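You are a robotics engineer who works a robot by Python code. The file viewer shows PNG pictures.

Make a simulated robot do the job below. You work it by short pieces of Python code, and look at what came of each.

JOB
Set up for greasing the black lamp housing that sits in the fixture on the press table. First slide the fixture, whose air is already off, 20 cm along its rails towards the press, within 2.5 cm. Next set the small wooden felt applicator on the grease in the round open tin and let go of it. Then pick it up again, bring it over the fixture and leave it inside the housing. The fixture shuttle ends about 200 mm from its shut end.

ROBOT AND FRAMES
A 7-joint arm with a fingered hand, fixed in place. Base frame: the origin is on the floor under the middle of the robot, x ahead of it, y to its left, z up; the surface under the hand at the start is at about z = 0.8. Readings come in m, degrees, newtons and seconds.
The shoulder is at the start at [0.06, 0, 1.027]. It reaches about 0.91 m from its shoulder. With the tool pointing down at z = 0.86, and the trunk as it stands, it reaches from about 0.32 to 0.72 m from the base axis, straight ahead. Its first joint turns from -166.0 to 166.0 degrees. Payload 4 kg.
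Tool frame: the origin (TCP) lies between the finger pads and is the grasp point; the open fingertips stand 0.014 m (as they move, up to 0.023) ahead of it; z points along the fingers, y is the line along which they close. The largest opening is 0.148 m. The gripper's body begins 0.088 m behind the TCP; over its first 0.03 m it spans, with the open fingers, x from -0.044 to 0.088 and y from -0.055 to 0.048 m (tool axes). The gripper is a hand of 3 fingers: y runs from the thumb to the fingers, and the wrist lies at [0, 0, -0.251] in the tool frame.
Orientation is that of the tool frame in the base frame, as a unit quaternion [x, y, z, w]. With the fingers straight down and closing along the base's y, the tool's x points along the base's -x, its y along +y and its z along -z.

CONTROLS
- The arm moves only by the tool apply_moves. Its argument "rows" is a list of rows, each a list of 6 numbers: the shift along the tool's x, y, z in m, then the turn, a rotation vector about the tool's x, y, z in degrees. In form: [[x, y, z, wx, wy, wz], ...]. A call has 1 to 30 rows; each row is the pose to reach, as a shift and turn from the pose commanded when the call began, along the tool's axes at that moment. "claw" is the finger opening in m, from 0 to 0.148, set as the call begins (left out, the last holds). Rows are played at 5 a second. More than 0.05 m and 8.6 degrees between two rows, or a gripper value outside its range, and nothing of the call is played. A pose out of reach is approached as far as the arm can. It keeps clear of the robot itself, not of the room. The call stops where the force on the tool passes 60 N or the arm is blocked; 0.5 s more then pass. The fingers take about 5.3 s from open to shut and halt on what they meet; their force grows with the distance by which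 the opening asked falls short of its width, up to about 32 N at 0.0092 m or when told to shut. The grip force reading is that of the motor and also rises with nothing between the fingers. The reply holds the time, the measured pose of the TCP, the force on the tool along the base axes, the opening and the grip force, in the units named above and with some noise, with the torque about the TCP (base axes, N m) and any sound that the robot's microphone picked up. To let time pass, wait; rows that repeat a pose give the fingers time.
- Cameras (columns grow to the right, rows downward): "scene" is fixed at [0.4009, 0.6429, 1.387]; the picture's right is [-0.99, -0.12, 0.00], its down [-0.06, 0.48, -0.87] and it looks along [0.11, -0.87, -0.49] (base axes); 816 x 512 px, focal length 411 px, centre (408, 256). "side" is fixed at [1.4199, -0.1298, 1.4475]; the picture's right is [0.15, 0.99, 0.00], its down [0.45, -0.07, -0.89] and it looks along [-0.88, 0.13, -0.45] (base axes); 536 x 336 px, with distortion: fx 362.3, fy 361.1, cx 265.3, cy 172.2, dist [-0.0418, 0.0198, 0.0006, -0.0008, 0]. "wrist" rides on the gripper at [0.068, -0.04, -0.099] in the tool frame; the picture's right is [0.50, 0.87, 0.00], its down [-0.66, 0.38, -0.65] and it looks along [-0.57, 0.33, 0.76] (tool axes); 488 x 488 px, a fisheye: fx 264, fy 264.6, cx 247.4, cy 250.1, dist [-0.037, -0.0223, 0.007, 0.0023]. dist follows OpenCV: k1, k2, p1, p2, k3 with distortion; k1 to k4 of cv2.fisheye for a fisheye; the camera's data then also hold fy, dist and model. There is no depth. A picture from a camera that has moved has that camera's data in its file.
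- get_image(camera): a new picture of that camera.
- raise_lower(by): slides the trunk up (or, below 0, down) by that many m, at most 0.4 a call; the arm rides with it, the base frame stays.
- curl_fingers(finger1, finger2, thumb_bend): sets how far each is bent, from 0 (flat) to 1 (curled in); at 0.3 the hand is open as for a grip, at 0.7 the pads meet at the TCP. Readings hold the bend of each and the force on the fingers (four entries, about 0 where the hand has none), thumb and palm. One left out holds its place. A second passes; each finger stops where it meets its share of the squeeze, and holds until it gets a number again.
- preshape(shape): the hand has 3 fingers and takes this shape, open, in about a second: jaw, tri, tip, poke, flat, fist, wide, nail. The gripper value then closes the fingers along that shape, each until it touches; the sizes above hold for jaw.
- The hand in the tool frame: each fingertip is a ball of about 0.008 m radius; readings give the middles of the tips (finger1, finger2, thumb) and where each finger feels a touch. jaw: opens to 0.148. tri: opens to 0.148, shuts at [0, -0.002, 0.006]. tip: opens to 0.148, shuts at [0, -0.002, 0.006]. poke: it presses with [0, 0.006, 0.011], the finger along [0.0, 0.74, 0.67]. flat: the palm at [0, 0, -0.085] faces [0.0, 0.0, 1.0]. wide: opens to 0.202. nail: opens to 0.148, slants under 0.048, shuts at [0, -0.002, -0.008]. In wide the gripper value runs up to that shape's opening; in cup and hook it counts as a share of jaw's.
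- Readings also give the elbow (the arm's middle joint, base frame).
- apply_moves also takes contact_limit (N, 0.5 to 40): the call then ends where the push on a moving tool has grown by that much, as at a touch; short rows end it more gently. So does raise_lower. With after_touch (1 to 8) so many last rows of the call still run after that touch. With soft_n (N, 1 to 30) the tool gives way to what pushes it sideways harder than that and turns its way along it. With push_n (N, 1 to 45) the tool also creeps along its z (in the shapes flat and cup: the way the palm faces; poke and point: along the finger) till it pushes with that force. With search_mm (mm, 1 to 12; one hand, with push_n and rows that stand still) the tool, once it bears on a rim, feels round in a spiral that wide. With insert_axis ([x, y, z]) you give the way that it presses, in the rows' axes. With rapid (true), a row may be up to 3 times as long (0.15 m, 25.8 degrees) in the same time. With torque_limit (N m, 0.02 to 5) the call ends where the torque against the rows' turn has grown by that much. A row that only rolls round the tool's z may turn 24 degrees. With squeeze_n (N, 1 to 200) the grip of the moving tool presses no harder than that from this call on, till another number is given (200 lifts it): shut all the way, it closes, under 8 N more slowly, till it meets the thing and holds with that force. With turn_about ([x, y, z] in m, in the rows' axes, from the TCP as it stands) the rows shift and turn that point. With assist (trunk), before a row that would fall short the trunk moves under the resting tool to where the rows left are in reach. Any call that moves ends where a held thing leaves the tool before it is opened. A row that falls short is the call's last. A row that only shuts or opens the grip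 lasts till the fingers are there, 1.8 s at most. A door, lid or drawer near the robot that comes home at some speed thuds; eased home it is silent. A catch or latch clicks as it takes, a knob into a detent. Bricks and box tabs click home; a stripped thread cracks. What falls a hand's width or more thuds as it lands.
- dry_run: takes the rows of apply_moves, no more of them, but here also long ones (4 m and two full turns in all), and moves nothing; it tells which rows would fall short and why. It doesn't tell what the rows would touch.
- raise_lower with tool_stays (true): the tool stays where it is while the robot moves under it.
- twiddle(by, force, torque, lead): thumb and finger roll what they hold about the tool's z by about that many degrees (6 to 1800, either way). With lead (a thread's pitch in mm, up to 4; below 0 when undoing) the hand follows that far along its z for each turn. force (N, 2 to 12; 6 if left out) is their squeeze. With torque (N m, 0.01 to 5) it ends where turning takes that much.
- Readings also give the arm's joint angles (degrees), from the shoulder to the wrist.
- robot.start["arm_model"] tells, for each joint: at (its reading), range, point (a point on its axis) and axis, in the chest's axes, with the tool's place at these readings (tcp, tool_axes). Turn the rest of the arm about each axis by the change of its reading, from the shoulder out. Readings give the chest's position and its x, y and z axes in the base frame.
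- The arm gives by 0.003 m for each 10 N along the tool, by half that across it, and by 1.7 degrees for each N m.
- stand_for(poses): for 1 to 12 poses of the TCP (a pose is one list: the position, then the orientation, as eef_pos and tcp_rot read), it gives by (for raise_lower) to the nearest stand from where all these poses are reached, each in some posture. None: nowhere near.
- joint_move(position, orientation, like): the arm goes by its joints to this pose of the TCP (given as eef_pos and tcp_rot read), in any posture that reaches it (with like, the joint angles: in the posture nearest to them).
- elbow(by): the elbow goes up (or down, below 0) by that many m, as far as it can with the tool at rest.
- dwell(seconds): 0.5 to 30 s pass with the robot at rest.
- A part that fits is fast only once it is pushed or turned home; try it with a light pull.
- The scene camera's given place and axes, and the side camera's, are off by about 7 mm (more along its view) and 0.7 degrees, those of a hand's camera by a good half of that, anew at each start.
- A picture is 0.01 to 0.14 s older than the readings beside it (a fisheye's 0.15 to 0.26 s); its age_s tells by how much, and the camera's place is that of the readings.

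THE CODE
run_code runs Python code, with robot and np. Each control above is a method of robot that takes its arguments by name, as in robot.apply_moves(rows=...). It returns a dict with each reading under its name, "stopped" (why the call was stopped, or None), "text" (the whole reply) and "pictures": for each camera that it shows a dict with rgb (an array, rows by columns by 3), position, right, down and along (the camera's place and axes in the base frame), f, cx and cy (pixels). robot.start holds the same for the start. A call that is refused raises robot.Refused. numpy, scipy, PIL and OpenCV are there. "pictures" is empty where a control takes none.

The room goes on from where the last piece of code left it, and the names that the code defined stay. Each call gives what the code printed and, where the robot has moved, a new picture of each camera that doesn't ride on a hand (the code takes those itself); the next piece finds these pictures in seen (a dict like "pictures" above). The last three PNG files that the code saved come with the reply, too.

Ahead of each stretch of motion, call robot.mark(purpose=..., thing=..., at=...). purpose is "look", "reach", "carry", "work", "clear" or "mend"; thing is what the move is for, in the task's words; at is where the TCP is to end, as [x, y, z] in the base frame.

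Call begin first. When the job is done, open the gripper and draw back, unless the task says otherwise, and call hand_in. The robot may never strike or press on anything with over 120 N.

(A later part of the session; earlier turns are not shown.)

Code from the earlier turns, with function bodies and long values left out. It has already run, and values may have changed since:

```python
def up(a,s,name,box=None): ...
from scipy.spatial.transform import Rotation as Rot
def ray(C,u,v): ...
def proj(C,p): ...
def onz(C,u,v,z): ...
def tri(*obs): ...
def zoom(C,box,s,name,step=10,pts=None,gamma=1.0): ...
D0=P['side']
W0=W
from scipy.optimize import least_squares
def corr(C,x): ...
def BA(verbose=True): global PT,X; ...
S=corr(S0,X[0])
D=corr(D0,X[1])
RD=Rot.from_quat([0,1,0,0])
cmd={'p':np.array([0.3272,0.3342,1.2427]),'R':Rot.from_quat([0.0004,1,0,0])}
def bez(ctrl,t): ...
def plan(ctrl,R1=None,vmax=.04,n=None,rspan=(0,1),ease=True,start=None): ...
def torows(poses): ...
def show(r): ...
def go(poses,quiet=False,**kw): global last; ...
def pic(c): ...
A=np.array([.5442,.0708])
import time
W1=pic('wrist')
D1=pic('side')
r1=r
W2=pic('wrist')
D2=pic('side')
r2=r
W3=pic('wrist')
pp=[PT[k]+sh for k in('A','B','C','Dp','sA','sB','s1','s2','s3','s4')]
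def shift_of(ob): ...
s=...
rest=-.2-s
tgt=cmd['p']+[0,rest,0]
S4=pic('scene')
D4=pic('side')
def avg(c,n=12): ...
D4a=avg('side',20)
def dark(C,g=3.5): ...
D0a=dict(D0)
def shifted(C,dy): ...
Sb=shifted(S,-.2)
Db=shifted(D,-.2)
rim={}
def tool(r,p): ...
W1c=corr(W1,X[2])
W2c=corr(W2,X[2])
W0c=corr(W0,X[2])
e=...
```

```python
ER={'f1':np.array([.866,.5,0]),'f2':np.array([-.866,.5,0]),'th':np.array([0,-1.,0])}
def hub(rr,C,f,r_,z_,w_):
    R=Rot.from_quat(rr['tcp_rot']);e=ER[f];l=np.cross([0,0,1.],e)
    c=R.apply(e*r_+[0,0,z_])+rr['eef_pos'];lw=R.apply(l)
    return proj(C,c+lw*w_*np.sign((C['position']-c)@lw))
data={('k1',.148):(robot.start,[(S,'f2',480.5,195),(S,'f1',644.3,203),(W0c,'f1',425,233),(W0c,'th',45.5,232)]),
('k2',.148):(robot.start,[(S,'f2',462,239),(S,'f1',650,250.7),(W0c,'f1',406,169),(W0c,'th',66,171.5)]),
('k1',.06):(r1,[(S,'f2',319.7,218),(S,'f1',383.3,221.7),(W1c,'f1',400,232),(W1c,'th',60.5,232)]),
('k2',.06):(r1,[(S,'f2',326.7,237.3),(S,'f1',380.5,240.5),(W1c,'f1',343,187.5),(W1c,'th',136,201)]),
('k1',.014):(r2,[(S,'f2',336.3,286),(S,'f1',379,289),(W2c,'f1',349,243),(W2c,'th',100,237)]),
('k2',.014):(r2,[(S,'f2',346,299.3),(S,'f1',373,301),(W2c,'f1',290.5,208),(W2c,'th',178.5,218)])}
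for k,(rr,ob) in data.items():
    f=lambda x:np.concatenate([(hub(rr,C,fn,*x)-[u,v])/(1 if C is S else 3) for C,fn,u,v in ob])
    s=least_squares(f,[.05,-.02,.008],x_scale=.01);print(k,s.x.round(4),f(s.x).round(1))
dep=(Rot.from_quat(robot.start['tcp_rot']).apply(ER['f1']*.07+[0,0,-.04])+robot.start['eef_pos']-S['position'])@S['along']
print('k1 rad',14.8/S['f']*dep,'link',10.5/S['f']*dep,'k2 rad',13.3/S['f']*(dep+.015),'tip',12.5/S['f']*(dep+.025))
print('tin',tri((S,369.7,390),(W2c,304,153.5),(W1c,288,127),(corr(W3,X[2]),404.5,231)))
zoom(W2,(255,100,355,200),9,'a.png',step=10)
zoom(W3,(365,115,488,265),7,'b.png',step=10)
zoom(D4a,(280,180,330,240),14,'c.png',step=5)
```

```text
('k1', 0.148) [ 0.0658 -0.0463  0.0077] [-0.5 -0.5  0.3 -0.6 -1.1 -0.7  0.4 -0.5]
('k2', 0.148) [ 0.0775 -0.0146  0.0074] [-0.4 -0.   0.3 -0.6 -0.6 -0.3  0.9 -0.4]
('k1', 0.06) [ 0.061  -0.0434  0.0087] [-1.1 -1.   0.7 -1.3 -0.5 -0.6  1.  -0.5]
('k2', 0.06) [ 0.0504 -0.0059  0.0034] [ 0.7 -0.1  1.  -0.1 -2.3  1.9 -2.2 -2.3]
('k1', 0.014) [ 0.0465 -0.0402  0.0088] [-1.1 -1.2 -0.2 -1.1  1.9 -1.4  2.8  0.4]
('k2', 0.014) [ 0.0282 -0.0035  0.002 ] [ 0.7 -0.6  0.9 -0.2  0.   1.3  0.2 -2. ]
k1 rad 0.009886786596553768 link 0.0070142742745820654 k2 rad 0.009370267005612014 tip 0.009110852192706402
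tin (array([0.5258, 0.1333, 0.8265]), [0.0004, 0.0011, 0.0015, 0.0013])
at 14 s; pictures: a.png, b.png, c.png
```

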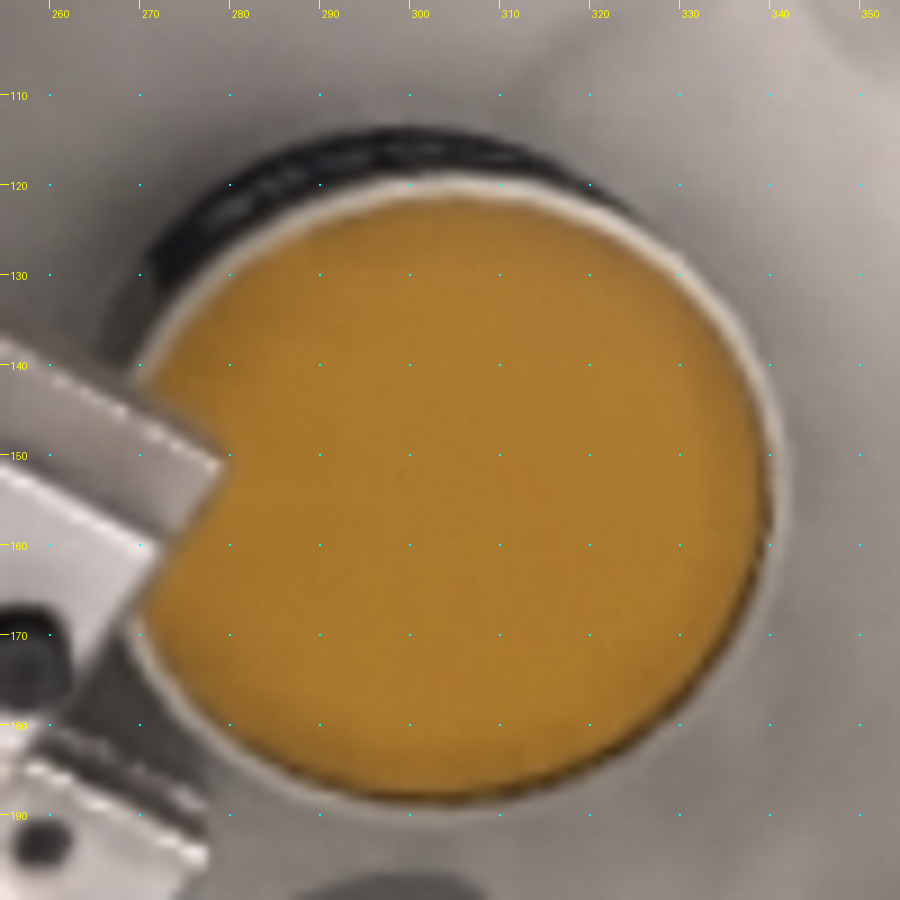

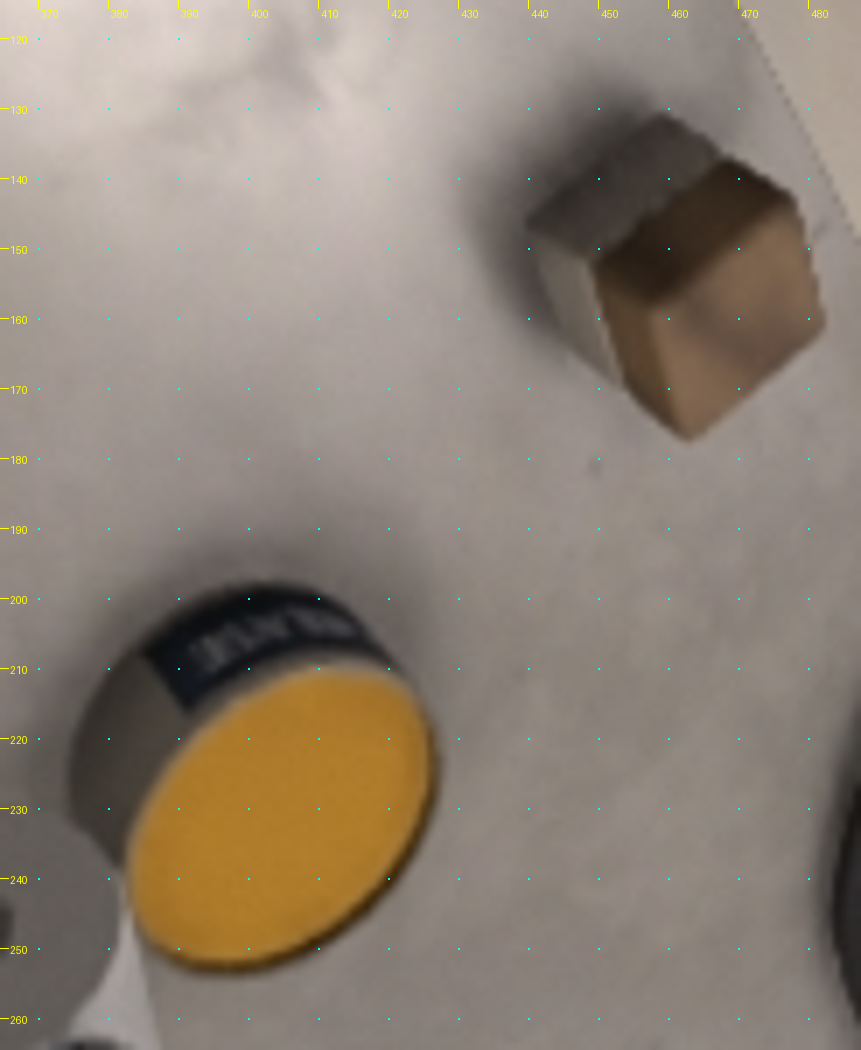

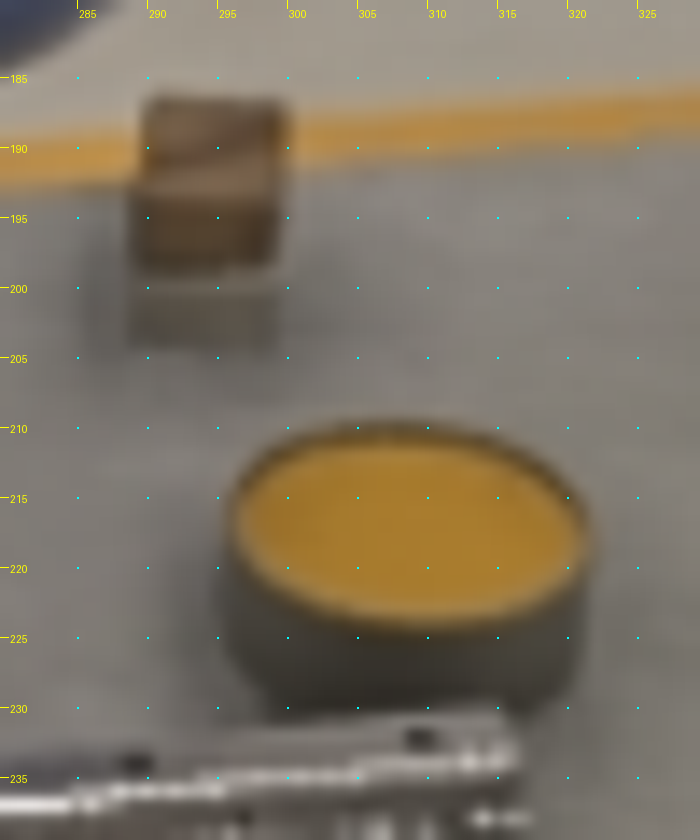

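```python
o,d1=ray(D,155,205);_,d2=ray(D,148.3,249);nrm=np.cross(d1,d2)
far=[]
for uv in [(330,249.5),(300,243),(270,236.5),(240,232),(214,227)]:
    oo,dd=ray(Sb,*uv);p=oo+dd*((o-oo)@nrm)/(dd@nrm);far.append(p);print(p.round(4),proj(Db,p).round(1),proj(D,p).round(1))
RIM=np.array([rim['r1'][0],rim['r2'][0],rim['r2b'][0],rim['r3'][0]]+far+[rim['r5'][0]])
def dens(Pg,st=.002):
    out=[]
    for a,b in zip(Pg,np.roll(Pg,-1,0)):
        n=int(np.linalg.norm(b-a)/st)+1;out+=[a+(b-a)*i/n for i in range(n)]
    return np.array(out)
from scipy.spatial import cKDTree
def mkwall(RIM):
    rp=dens(RIM);return cKDTree(np.concatenate([rp-[0,0,dz] for dz in np.arange(0,.12,.002)]))
wall=mkwall(RIM)
def finger(e,rt):
    T=[.008,.0145,.025,.038,.082]
    k1=(np.interp(rt,T,[.042,.0465,.054,.061,.066]),np.interp(rt,T,[-.039,-.039,-.041,-.043,-.046]))
    k2=(np.interp(rt,T,[.024,.030,.040,.052,.0775]),np.interp(rt,T,[-.007,-.007,-.008,-.010,-.0146]))
    J=np.array([(.038,-.085),k1,k2,(rt,.006)]);pts=[];rad=[]
    for i in range(3):
        for t in np.linspace(0,1,8):
            q=J[i]*(1-t)+J[i+1]*t;pts.append(e*q[0]+[0,0,q[1]]);rad.append(.0085)
    for q,rr in((k1,.0105),(k2,.0095)): pts.append(e*q[0]+[0,0,q[1]]);rad.append(rr)
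    return np.array(pts),np.array(rad)
def hand(rf,rth):
    L=[finger(ER['f1'],rf),finger(ER['f2'],rf),finger(ER['th'],rth)]
    return np.concatenate([l[0] for l in L]),np.concatenate([l[1] for l in L])
def Rof(yaw,pitch=0,roll=0):  # yaw about base z; pitch: fingers point outward (+x); roll about base x
    return Rot.from_euler('x',roll,degrees=True)*Rot.from_euler('y',-pitch,degrees=True)*Rot.from_euler('z',yaw,degrees=True)*RD
def clear(H,p,R): return (wall.query(R.apply(H[0])+p)[0]-H[1]).min()-.0015
def deepest(H,bc,x,y,R,m=.002):
    for z in np.arange(1.03,.92,-.002):
        p=np.array([x,y,z])-R.apply(bc)
        if clear(H,p,R)<m: return z+.002
    return z
grips={'B':(hand(.040,.012),np.array([0,.015,.018])),'A':(hand(.031,.0345),np.array([0,0,.018]))}
for g,(H,bc) in grips.items():
  for y0 in (0,180):
    for x,pt in((.72,15),(.76,24)):
        best=min((deepest(H,bc,x,y,Rof(y0+dy,pt,ro)),y,dy,ro) for y in np.arange(-.244,-.222,.004) for dy in(-10,0,10) for ro in(-15,-8,0,8))
        print(g,y0,x,pt,np.round(best,3))
```

```text
[ 0.6466 -0.283   0.9858] [238.5 198.8] [155.  205.2]
[ 0.7069 -0.2769  1.0001] [243.1 206.6] [153.7 213.7]
[ 0.7664 -0.2709  1.0141] [248.4 215.4] [152.2 223.5]
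[ 0.8267 -0.2663  1.0227] [253.9 228.3] [150.  237.4]
[ 0.8777 -0.2616  1.033 ] [259.7 239.5] [148.2 249.8]
B 0 0.72 15 [  0.992  -0.24   10.    -15.   ]
B 0 0.76 24 [  0.986  -0.228  10.    -15.   ]
B 180 0.72 15 [ 0.968 -0.244 10.     8.   ]
B 180 0.76 24 [ 0.982 -0.24   0.     8.   ]
A 0 0.72 15 [  0.996  -0.244  10.    -15.   ]
A 0 0.76 24 [  0.994  -0.228  10.    -15.   ]
A 180 0.72 15 [ 0.986 -0.236 10.     8.   ]
A 180 0.76 24 [  0.992  -0.224 -10.      8.   ]
at 14 s; pictures: none, as the robot has not moved
```

```python
BC=np.array([.3803,.1237]);Rg=Rof(-17)
off=np.array([0,.014,0])
G=np.r_[BC,.8395]-Rg.apply(off)
p1=plan([[A[0],A[1]-.201,.985]],n=4)
st={'p':p1[-1][0],'R':RD}
p1+=[(st['p']+[0,0,dz],RD) for dz in(.002,)]
st={'p':p1[-1][0],'R':RD}
p2=plan([[A[0],-.130,1.12],[A[0],-.130,1.22],[G[0],G[1],1.10],[G[0],G[1],.895]],Rg,start=st,n=24,rspan=(.2,.9))
for p,_ in p2: print(p.round(3),end=' ')
print(robot.dry_run(rows=torows(p1+p2+[(G,Rg)]))['text'])
```

```text
[ 0.544 -0.13   0.99 ] [ 0.544 -0.13   0.998] [ 0.544 -0.13   1.01 ] [ 0.544 -0.13   1.027] [ 0.543 -0.129  1.047] [ 0.541 -0.126  1.07 ] [ 0.536 -0.119  1.095] [ 0.526 -0.104  1.118] [ 0.51  -0.082  1.13 ] [ 0.492 -0.056  1.13 ] [ 0.474 -0.03   1.122] [ 0.457 -0.005  1.108] [0.44  0.018 1.091] [0.426 0.039 1.07 ] [0.413 0.058 1.048] [0.402 0.074 1.024] [0.393 0.086 1.   ] [0.386 0.096 0.976] [0.381 0.103 0.954] [0.379 0.107 0.934] [0.377 0.109 0.918] [0.376 0.11  0.906] [0.376 0.11  0.898] [0.376 0.11  0.895] every row is in reach
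fingertips at the last pose, as now bent (base frame): [[0.37, 0.127, 0.834], [0.392, 0.12, 0.834], [0.374, 0.102, 0.838]]
at 14 s; pictures: scene, side
```

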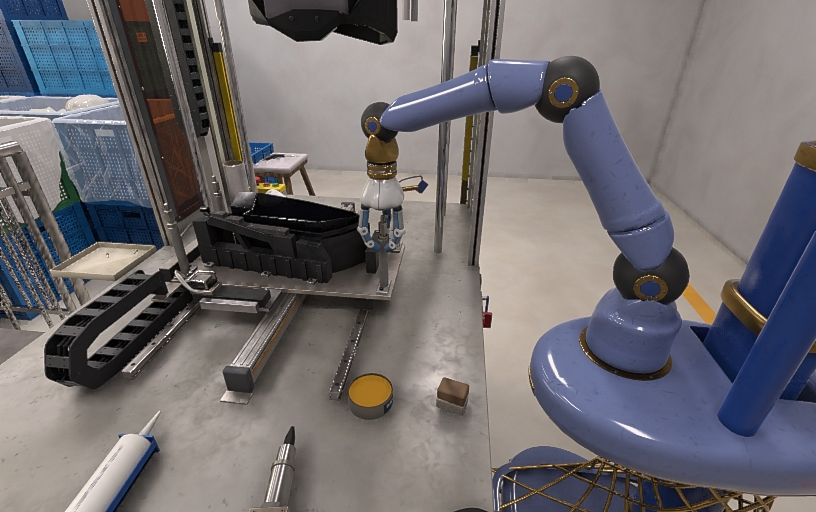

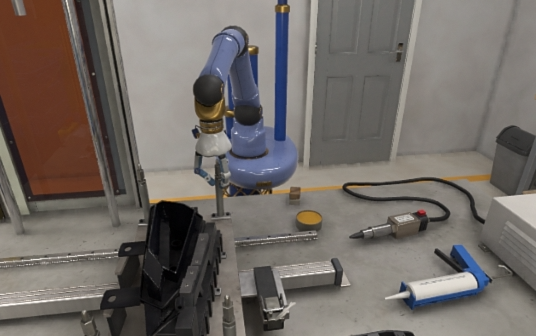

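```python
robot.mark(purpose='clear',thing='fixture',at=[float(A[0]),-.13,1.08])
p1=plan([[A[0],A[1]-.201,.985]],n=4)
p1+=plan([[A[0],-.130,1.08]],start={'p':p1[-1][0],'R':RD},n=7)
r=go(p1,claw=.084,quiet=True);print(r['eef_pos'],r['wrist_force'],r['grip_width'])
W5=pic('wrist')
if r['stopped'] is None:
    robot.mark(purpose='reach',thing='wooden felt applicator',at=[float(x) for x in G])
    r=go(plan([[.50,-.07,1.11],[G[0],G[1],1.04],[G[0],G[1],.885]],Rg,rspan=(.05,.9)),squeeze_n=12)
time.sleep(.4)
W6=pic('wrist');r6=r;W6c=corr(W6,X[2])
cs=np.array([np.r_[BC,.841]+Rot.from_euler('z',-17,degrees=True).apply([a*.0245,b*.017,0]) for a in(-1,1) for b in(-1,1)])
zoom(W6c,(120,100,360,320),5,'a.png',pts=cs)
zoom(dark(corr(W5,X[2]),2),(0,120,200,400),4,'b.png',gamma=.6,pts=RIM)
```

```text
[0.5439, -0.1301, 1.0811] [0.6, 0.5, 0.1] 0.0831
t: 20.7
eef_pos: [0.3761, 0.1116, 0.8855]
tcp_rot: [0.148, 0.989, -0.002, 0.0]
wrist_force: [-0.6, -0.3, 0.0]
ft_torque: [-0.01, 0.0, 0.02]
grip_width: 0.0831
grasp_force: 0.1
shape: jaw
bend: [0.48, 0.47, 0.47]
finger forces: [0.1, 0.0, 0.0, 0.0, 0.1, 0.0]
fingertips: [[0.0433, 0.0247, 0.0063], [-0.0434, 0.0248, 0.0064], [0.0001, -0.0503, 0.0058]]
joint angles: [-4.3, 10.0, 16.4, 128.5, -4.4, 42.1, -49.4]
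elbow: [0.1524, 0.0172, 1.3555]
joints allow a turn about the tool's z of: [230.0, -130.0]
trunk travel left (down, up): [-0.462, 0.128]
chest position: [-0.0007, 0.0006, 1.0274]
chest axes: [[1.0, 0.0, 0.0], [0.0, 1.0, -0.0001], [0.0, 0.0001, 1.0]]
at 21 s; pictures: scene, side, a.png, b.png
```

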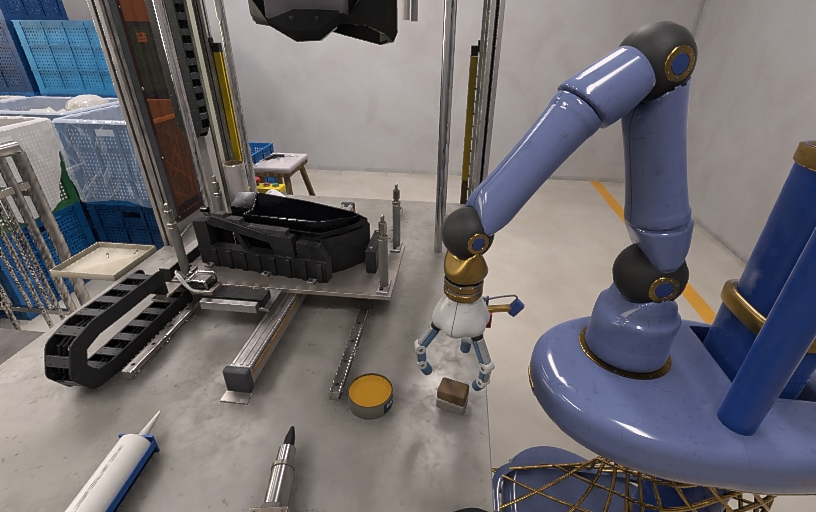

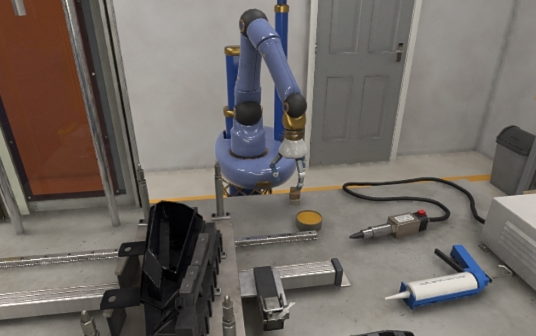

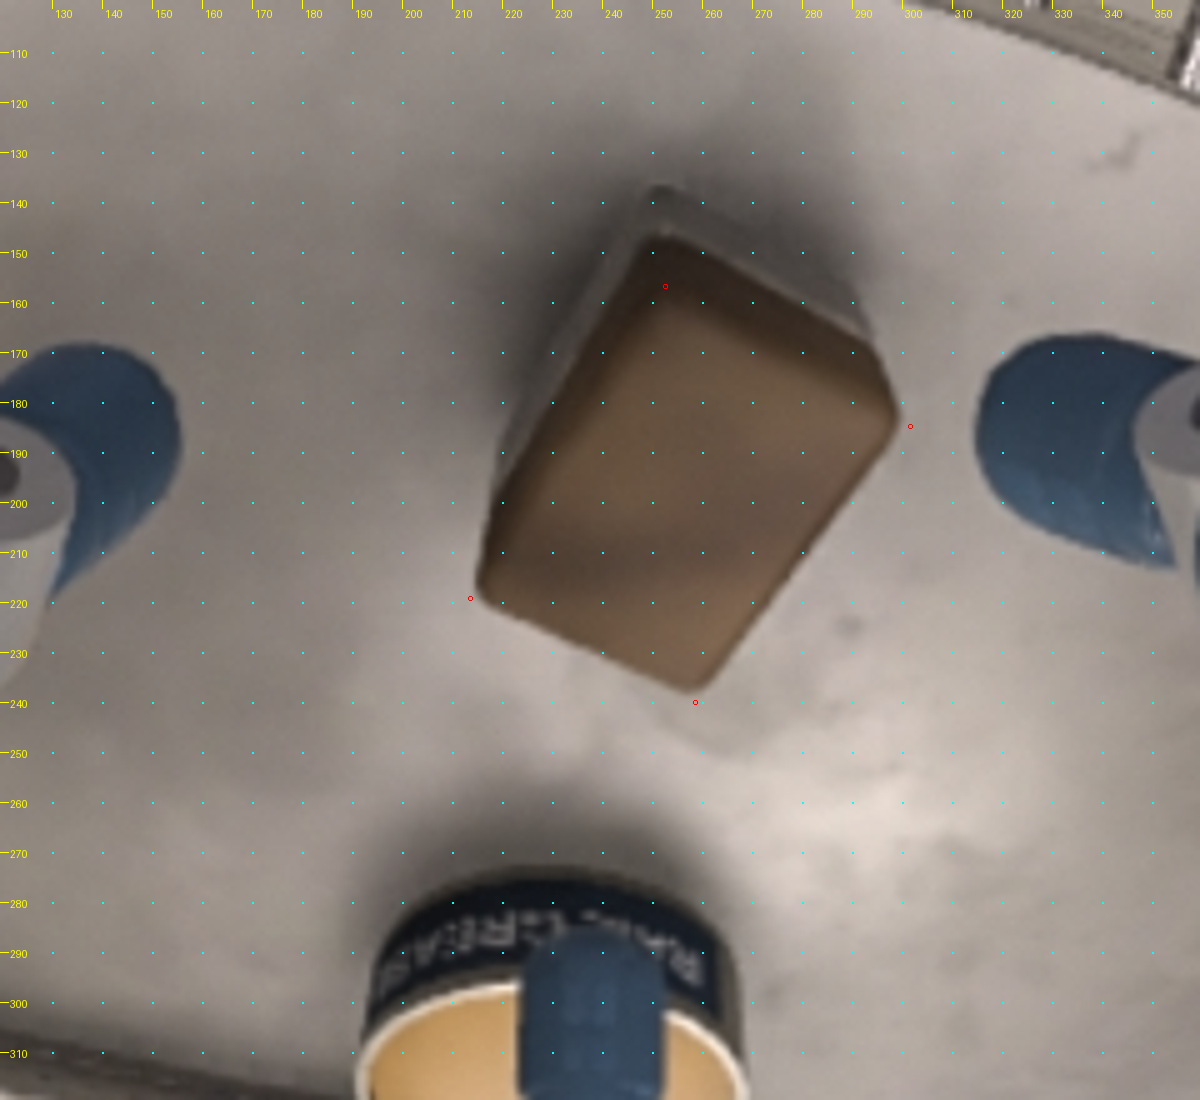

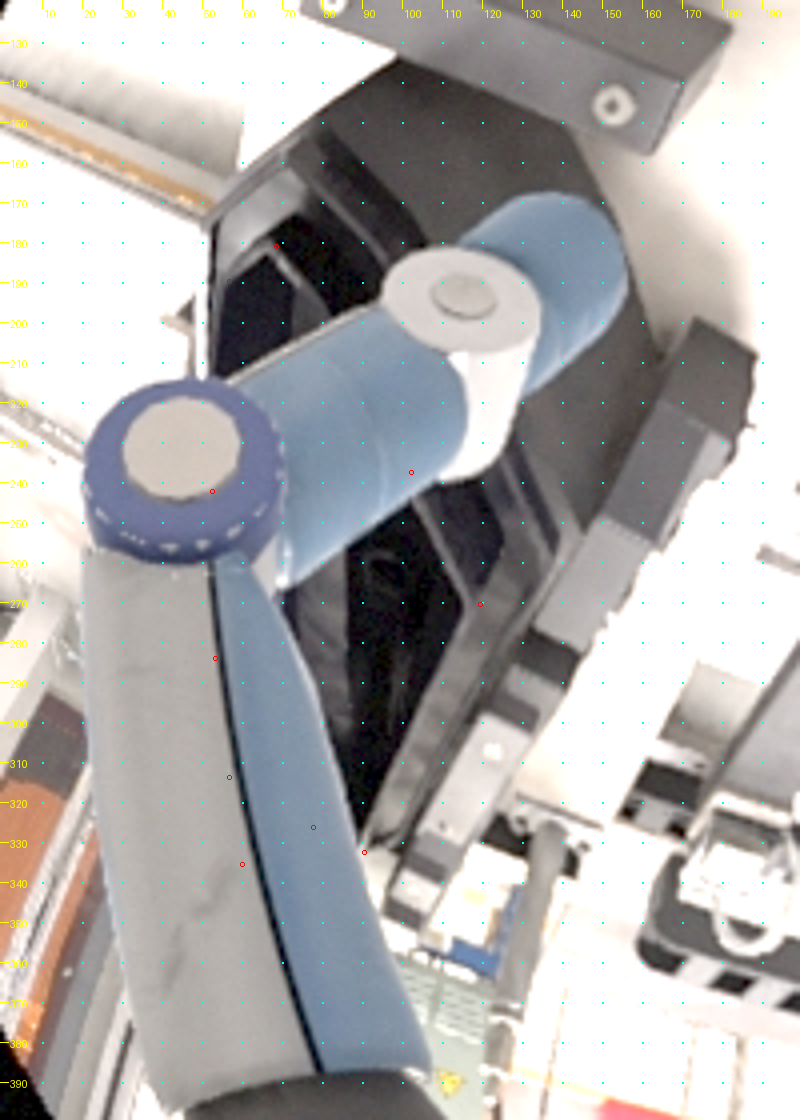

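```python
r=go(plan([G],n=5),quiet=True);print(r['eef_pos'],r['wrist_force'],r['finger forces'])
r=robot.curl_fingers(finger1=.58,finger2=.58,thumb_bend=.70);show(r)
time.sleep(.4)
W7=pic('wrist');r7=r;W7c=corr(W7,X[2])
zoom(W7c,(120,120,380,340),5,'a.png',pts=cs)
zoom(corr(pic('scene'),X[0]),(400,330,510,430),9,'b.png',pts=cs)
```

```text
[0.3775, 0.1107, 0.841] [0.2, 0.0, -0.6] [0.0, 0.0, 0.1, 0.0, 0.0, 0.0]
t: 23.5
eef_pos: [0.3776, 0.1108, 0.8407]
tcp_rot: [0.148, 0.989, -0.001, 0.0]
wrist_force: [0.0, 0.1, 0.0]
mean force: [0.01, -0.06, 0.09]
ft_torque: [0.02, -0.01, -0.01]
grip_width: 0.039
grasp_force: 5.9
shape: fingers
bend: [0.55, 0.56, 0.64]
finger forces: [5.5, 5.7, 0.1, 0.1, 0.0, 0.1]
fingertips: [[0.0301, 0.0163, 0.0067], [-0.0299, 0.0158, 0.0066], [-0.0005, -0.0276, 0.0098]]
touch: [[0.026, 0.0159, 0.0067], [-0.0243, 0.0162, 0.0073], -]
joint angles: [-5.6, 16.4, 15.1, 130.7, -7.8, 33.7, -46.3]
elbow: [0.1891, 0.0215, 1.3433]
trunk travel left (down, up): [-0.462, 0.128]
chest position: [-0.0007, 0.0006, 1.0274]
chest axes: [[1.0, 0.0, 0.0], [0.0, 1.0, -0.0001], [0.0, 0.0001, 1.0]]
at 23 s; pictures: scene, side, a.png, b.png
```

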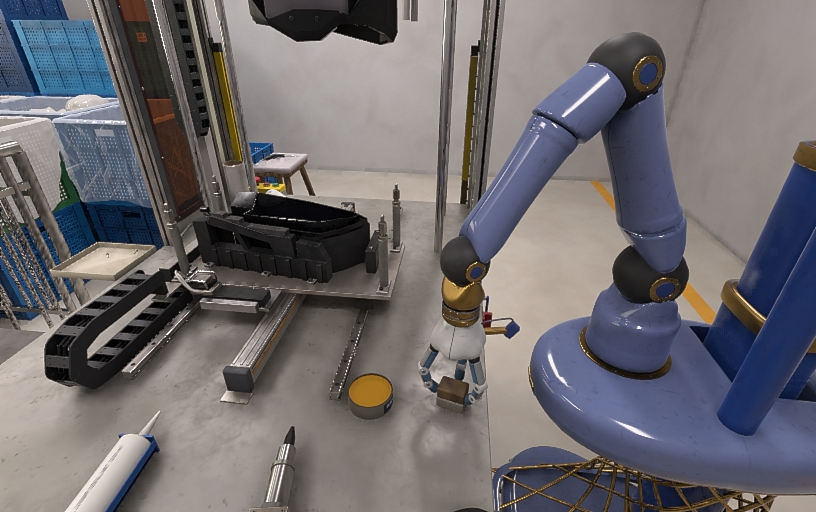

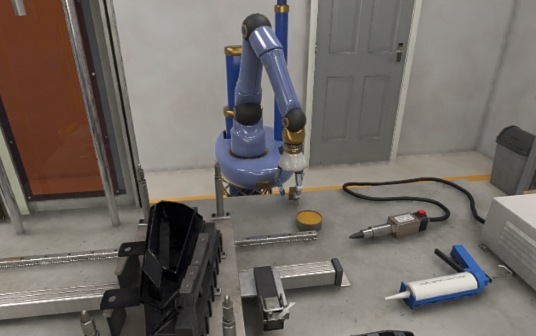

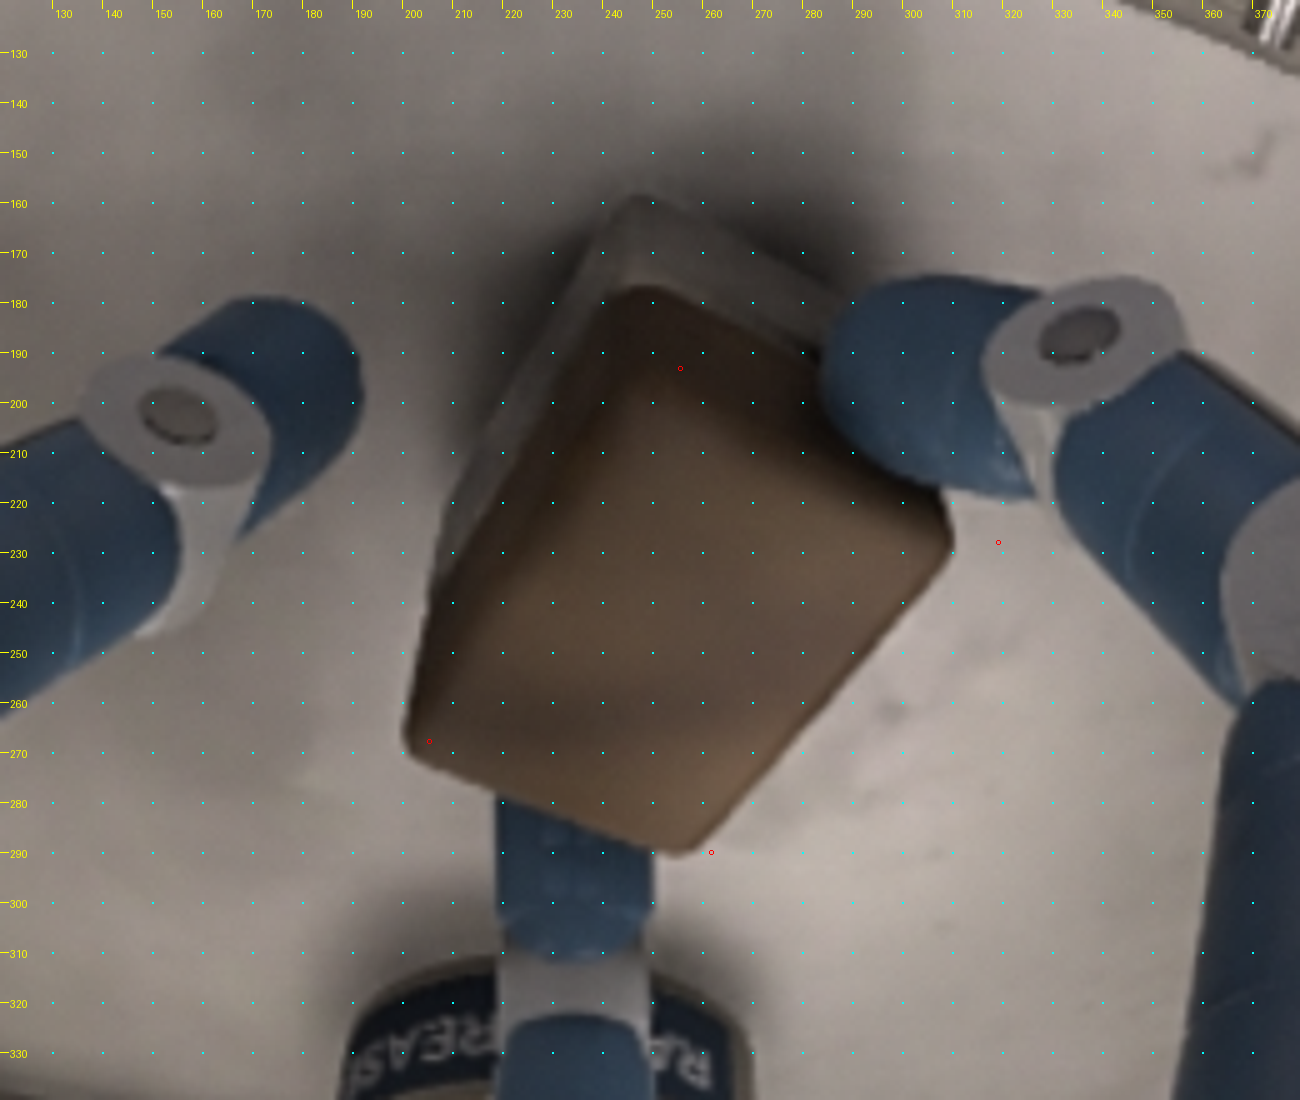

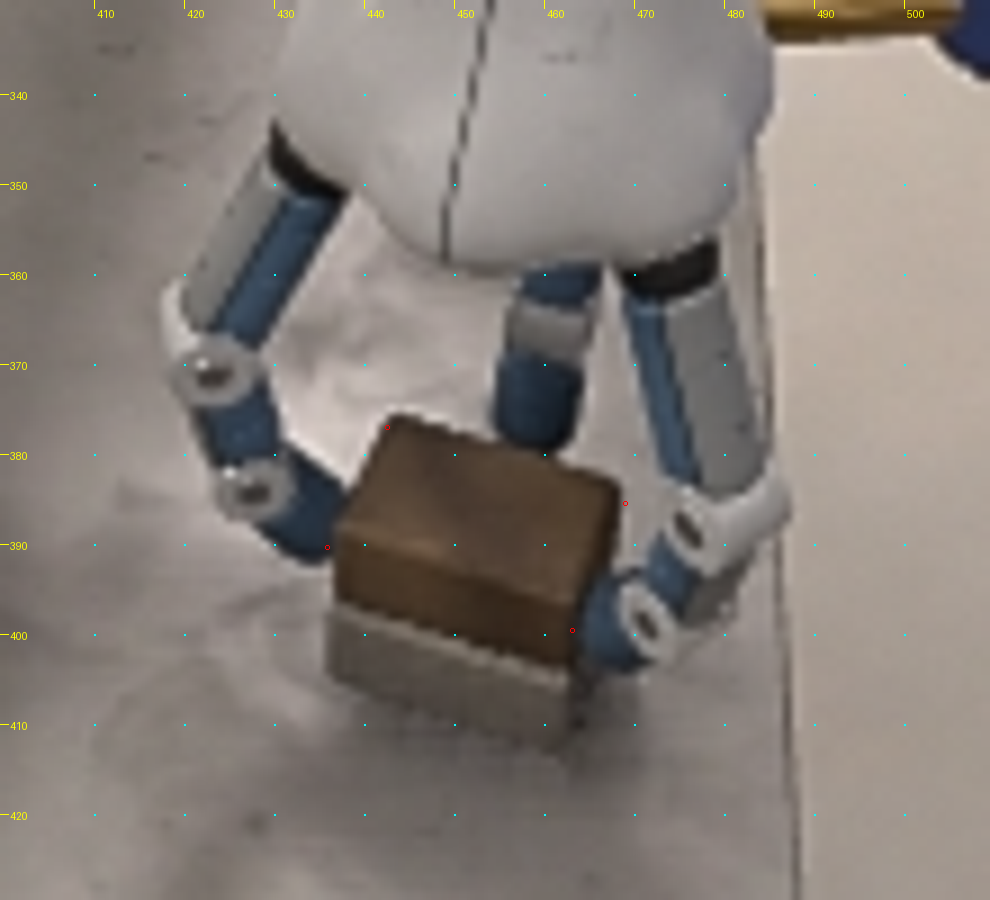

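```python
W8=pic('wrist');W8c=corr(W8,X[2])
zoom(W8c,(20,120,440,400),3.5,'a.png',pts=cs)
print(robot.dry_run(rows=[[0,0,0,0,0,0]])['text'])
```

```text
every row is in reach
fingertips at the last pose, as now bent (base frame): [[0.351, 0.135, 0.833], [0.41, 0.117, 0.833], [0.368, 0.084, 0.83]]
at 23 s; pictures: scene, side, a.png
```

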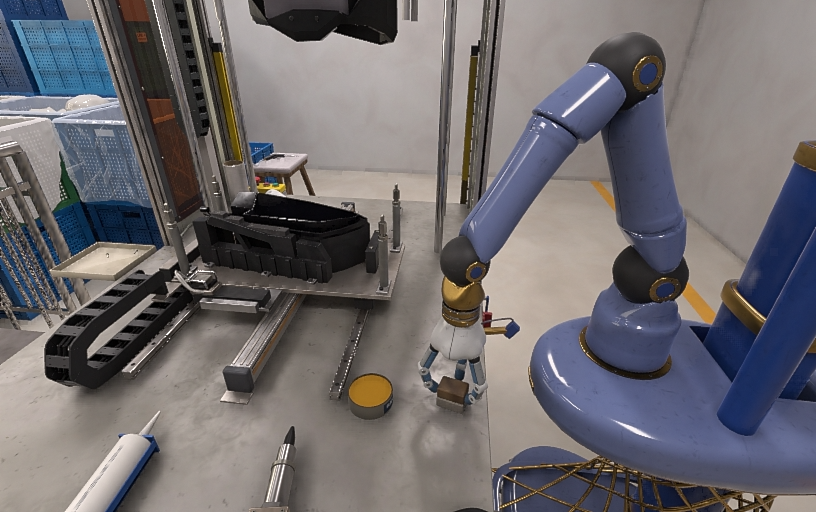

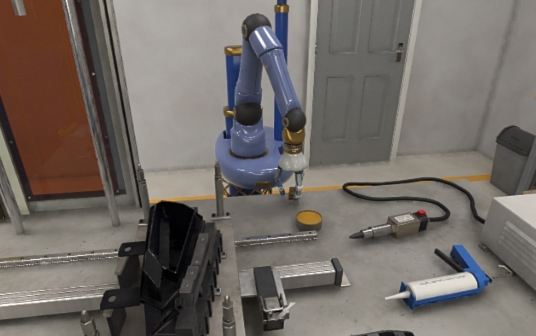

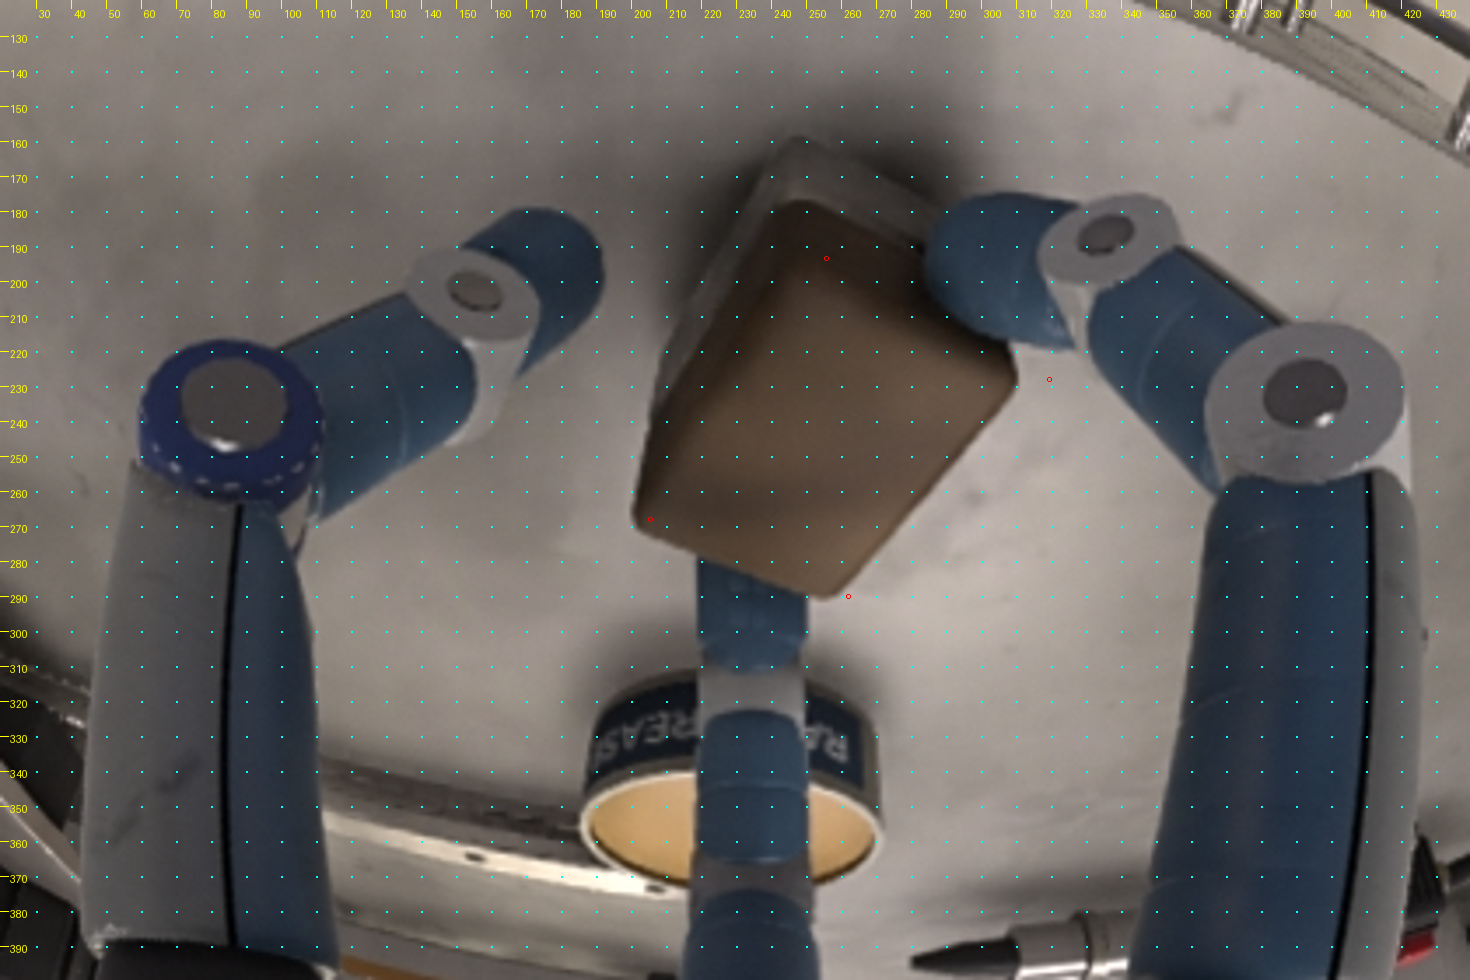

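```python
r=robot.curl_fingers(thumb_bend=.70);show(r)
time.sleep(.4)
W8=pic('wrist');W8c=corr(W8,X[2]);r8=r
zoom(W8c,(20,120,440,400),3.5,'a.png',pts=cs)
zoom(corr(pic('side'),X[1]),(250,140,330,220),12,'b.png',pts=cs)
```

```text
t: 24.4
eef_pos: [0.3774, 0.1106, 0.8409]
tcp_rot: [0.148, 0.989, -0.001, 0.0]
wrist_force: [0.6, -0.2, 1.4]
mean force: [-0.15, -0.67, 1.17]
ft_torque: [0.02, -0.01, 0.01]
grip_width: 0.0264
grasp_force: 8.8
shape: fingers
bend: [0.54, 0.54, 0.7]
finger forces: [6.2, 6.4, 0.0, 0.0, 4.9, 0.1]
fingertips: [[0.0309, 0.0206, 0.0073], [-0.0294, 0.0207, 0.0069], [-0.0007, -0.0069, 0.0067]]
touch: [[0.0251, 0.02, 0.0066], [-0.0243, 0.0194, 0.0062], [0.0006, -0.0009, 0.0056]]
joint angles: [-5.6, 16.4, 15.1, 130.7, -7.8, 33.7, -46.4]
elbow: [0.1855, 0.0212, 1.3398]
trunk travel left (down, up): [-0.462, 0.128]
chest position: [-0.0007, 0.0005, 1.0274]
chest axes: [[1.0, 0.0, 0.0], [0.0, 1.0, 0.0], [0.0, 0.0, 1.0]]
at 24 s; pictures: scene, side, a.png, b.png
```

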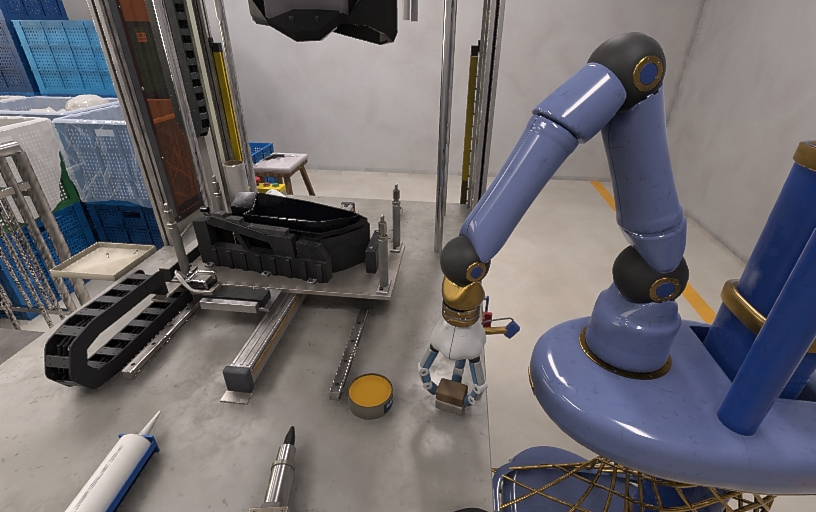

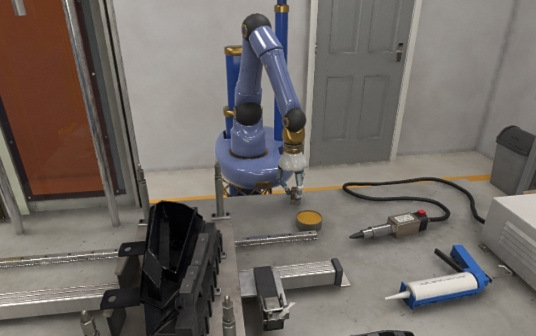

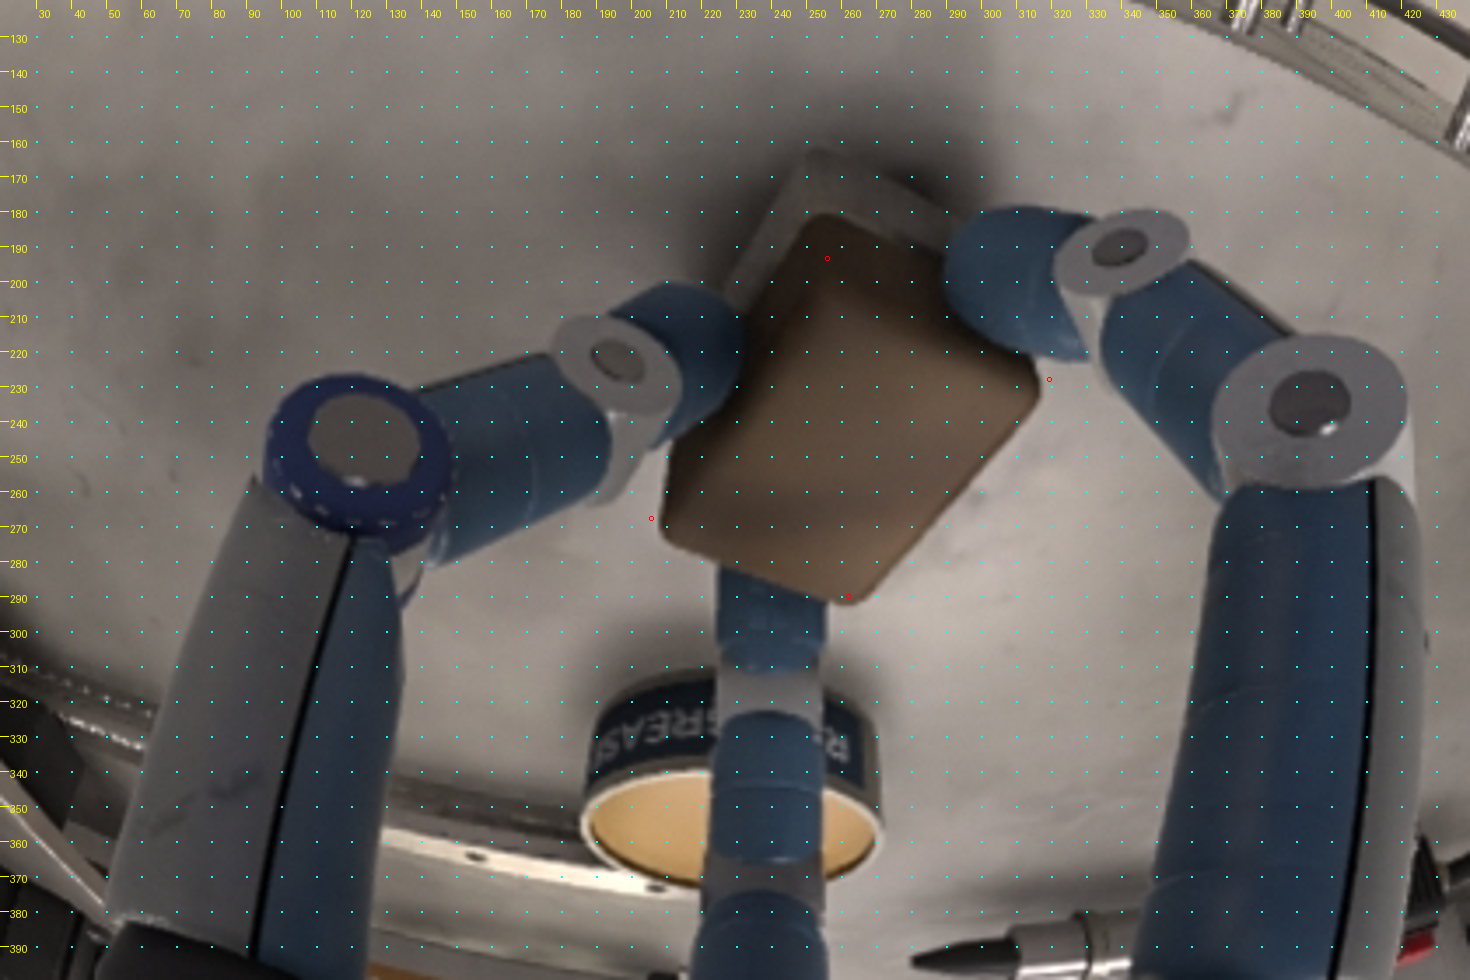

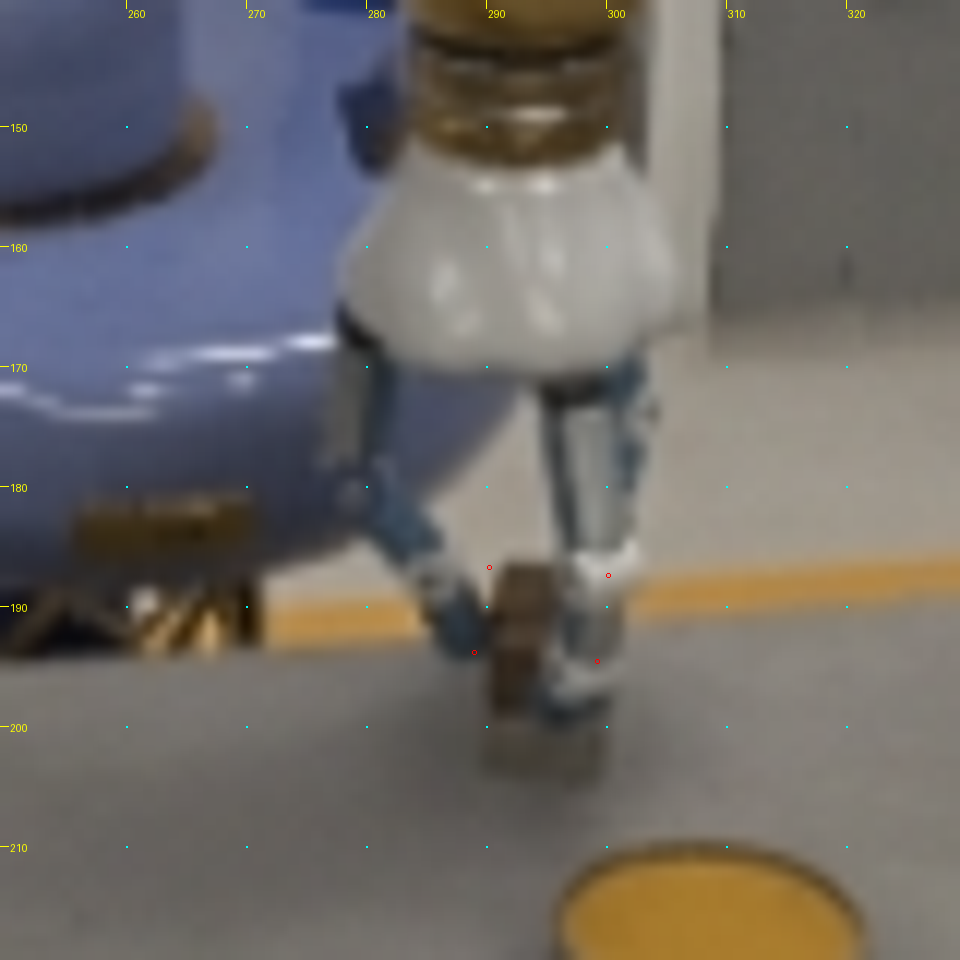

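```python
TIN=np.array([.5255,.1338]);Rt_=Rof(-60);off=np.array([0,.0155,0])
T=np.r_[TIN,.867]-Rt_.apply(off)
robot.mark(purpose='carry',thing='wooden felt applicator onto the grease in the tin',at=[float(x) for x in T])
pl=plan([[G[0],G[1],.925],[T[0]-.01,T[1],.945],[T[0],T[1],.879]],Rt_,n=14,rspan=(.1,.92))
r=go(pl)
time.sleep(.4)
W9=pic('wrist');W9c=corr(W9,X[2]);r9=r
ring=np.array([[TIN[0]+.037*np.cos(a),TIN[1]+.037*np.sin(a),.83] for a in np.linspace(0,6.28,24)])
def blk(p,R,z): return np.array([p+R.apply([a*.0235,off[1]+b*.0165,z]) for a in(-1,1) for b in(-1,1)])
pts=np.r_[ring,blk(np.array(r['eef_pos']),Rt_,0),blk(np.array(r['eef_pos']),Rt_,.0405)]
zoom(W9c,(140,90,360,310),5,'a.png',pts=pts)
zoom(corr(pic('scene'),X[0]),(320,320,420,425),9,'b.png',pts=pts)
zoom(corr(pic('side'),X[1]),(270,165,345,240),12,'c.png',pts=pts)
```

```text
t: 27.7
eef_pos: [0.5122, 0.1254, 0.8811]
tcp_rot: [0.5, 0.866, -0.001, 0.001]
wrist_force: [0.4, 0.1, -0.4]
ft_torque: [0.0, -0.03, -0.01]
grip_width: 0.0252
grasp_force: 8.0
shape: fingers
bend: [0.54, 0.54, 0.71]
finger forces: [5.7, 6.1, 0.0, 0.0, 4.0, 0.0]
fingertips: [[0.0309, 0.0206, 0.0073], [-0.0294, 0.0207, 0.0069], [0.0, -0.0064, 0.0052]]
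touch: [[0.0253, 0.0205, 0.0068], [-0.0255, 0.0209, 0.0073], [-0.0002, 0.0001, 0.006]]
joint angles: [-10.0, 28.8, 7.2, 100.2, -4.7, 51.2, -10.6]
elbow: [0.2511, 0.0387, 1.3082]
joints allow a turn about the tool's z of: [230.0, -200.0]
trunk travel left (down, up): [-0.462, 0.128]
chest position: [-0.0008, 0.0006, 1.0274]
chest axes: [[1.0, 0.0, 0.0001], [0.0, 1.0, -0.0001], [-0.0001, 0.0001, 1.0]]
at 28 s; pictures: scene, side, a.png, b.png, c.png
```

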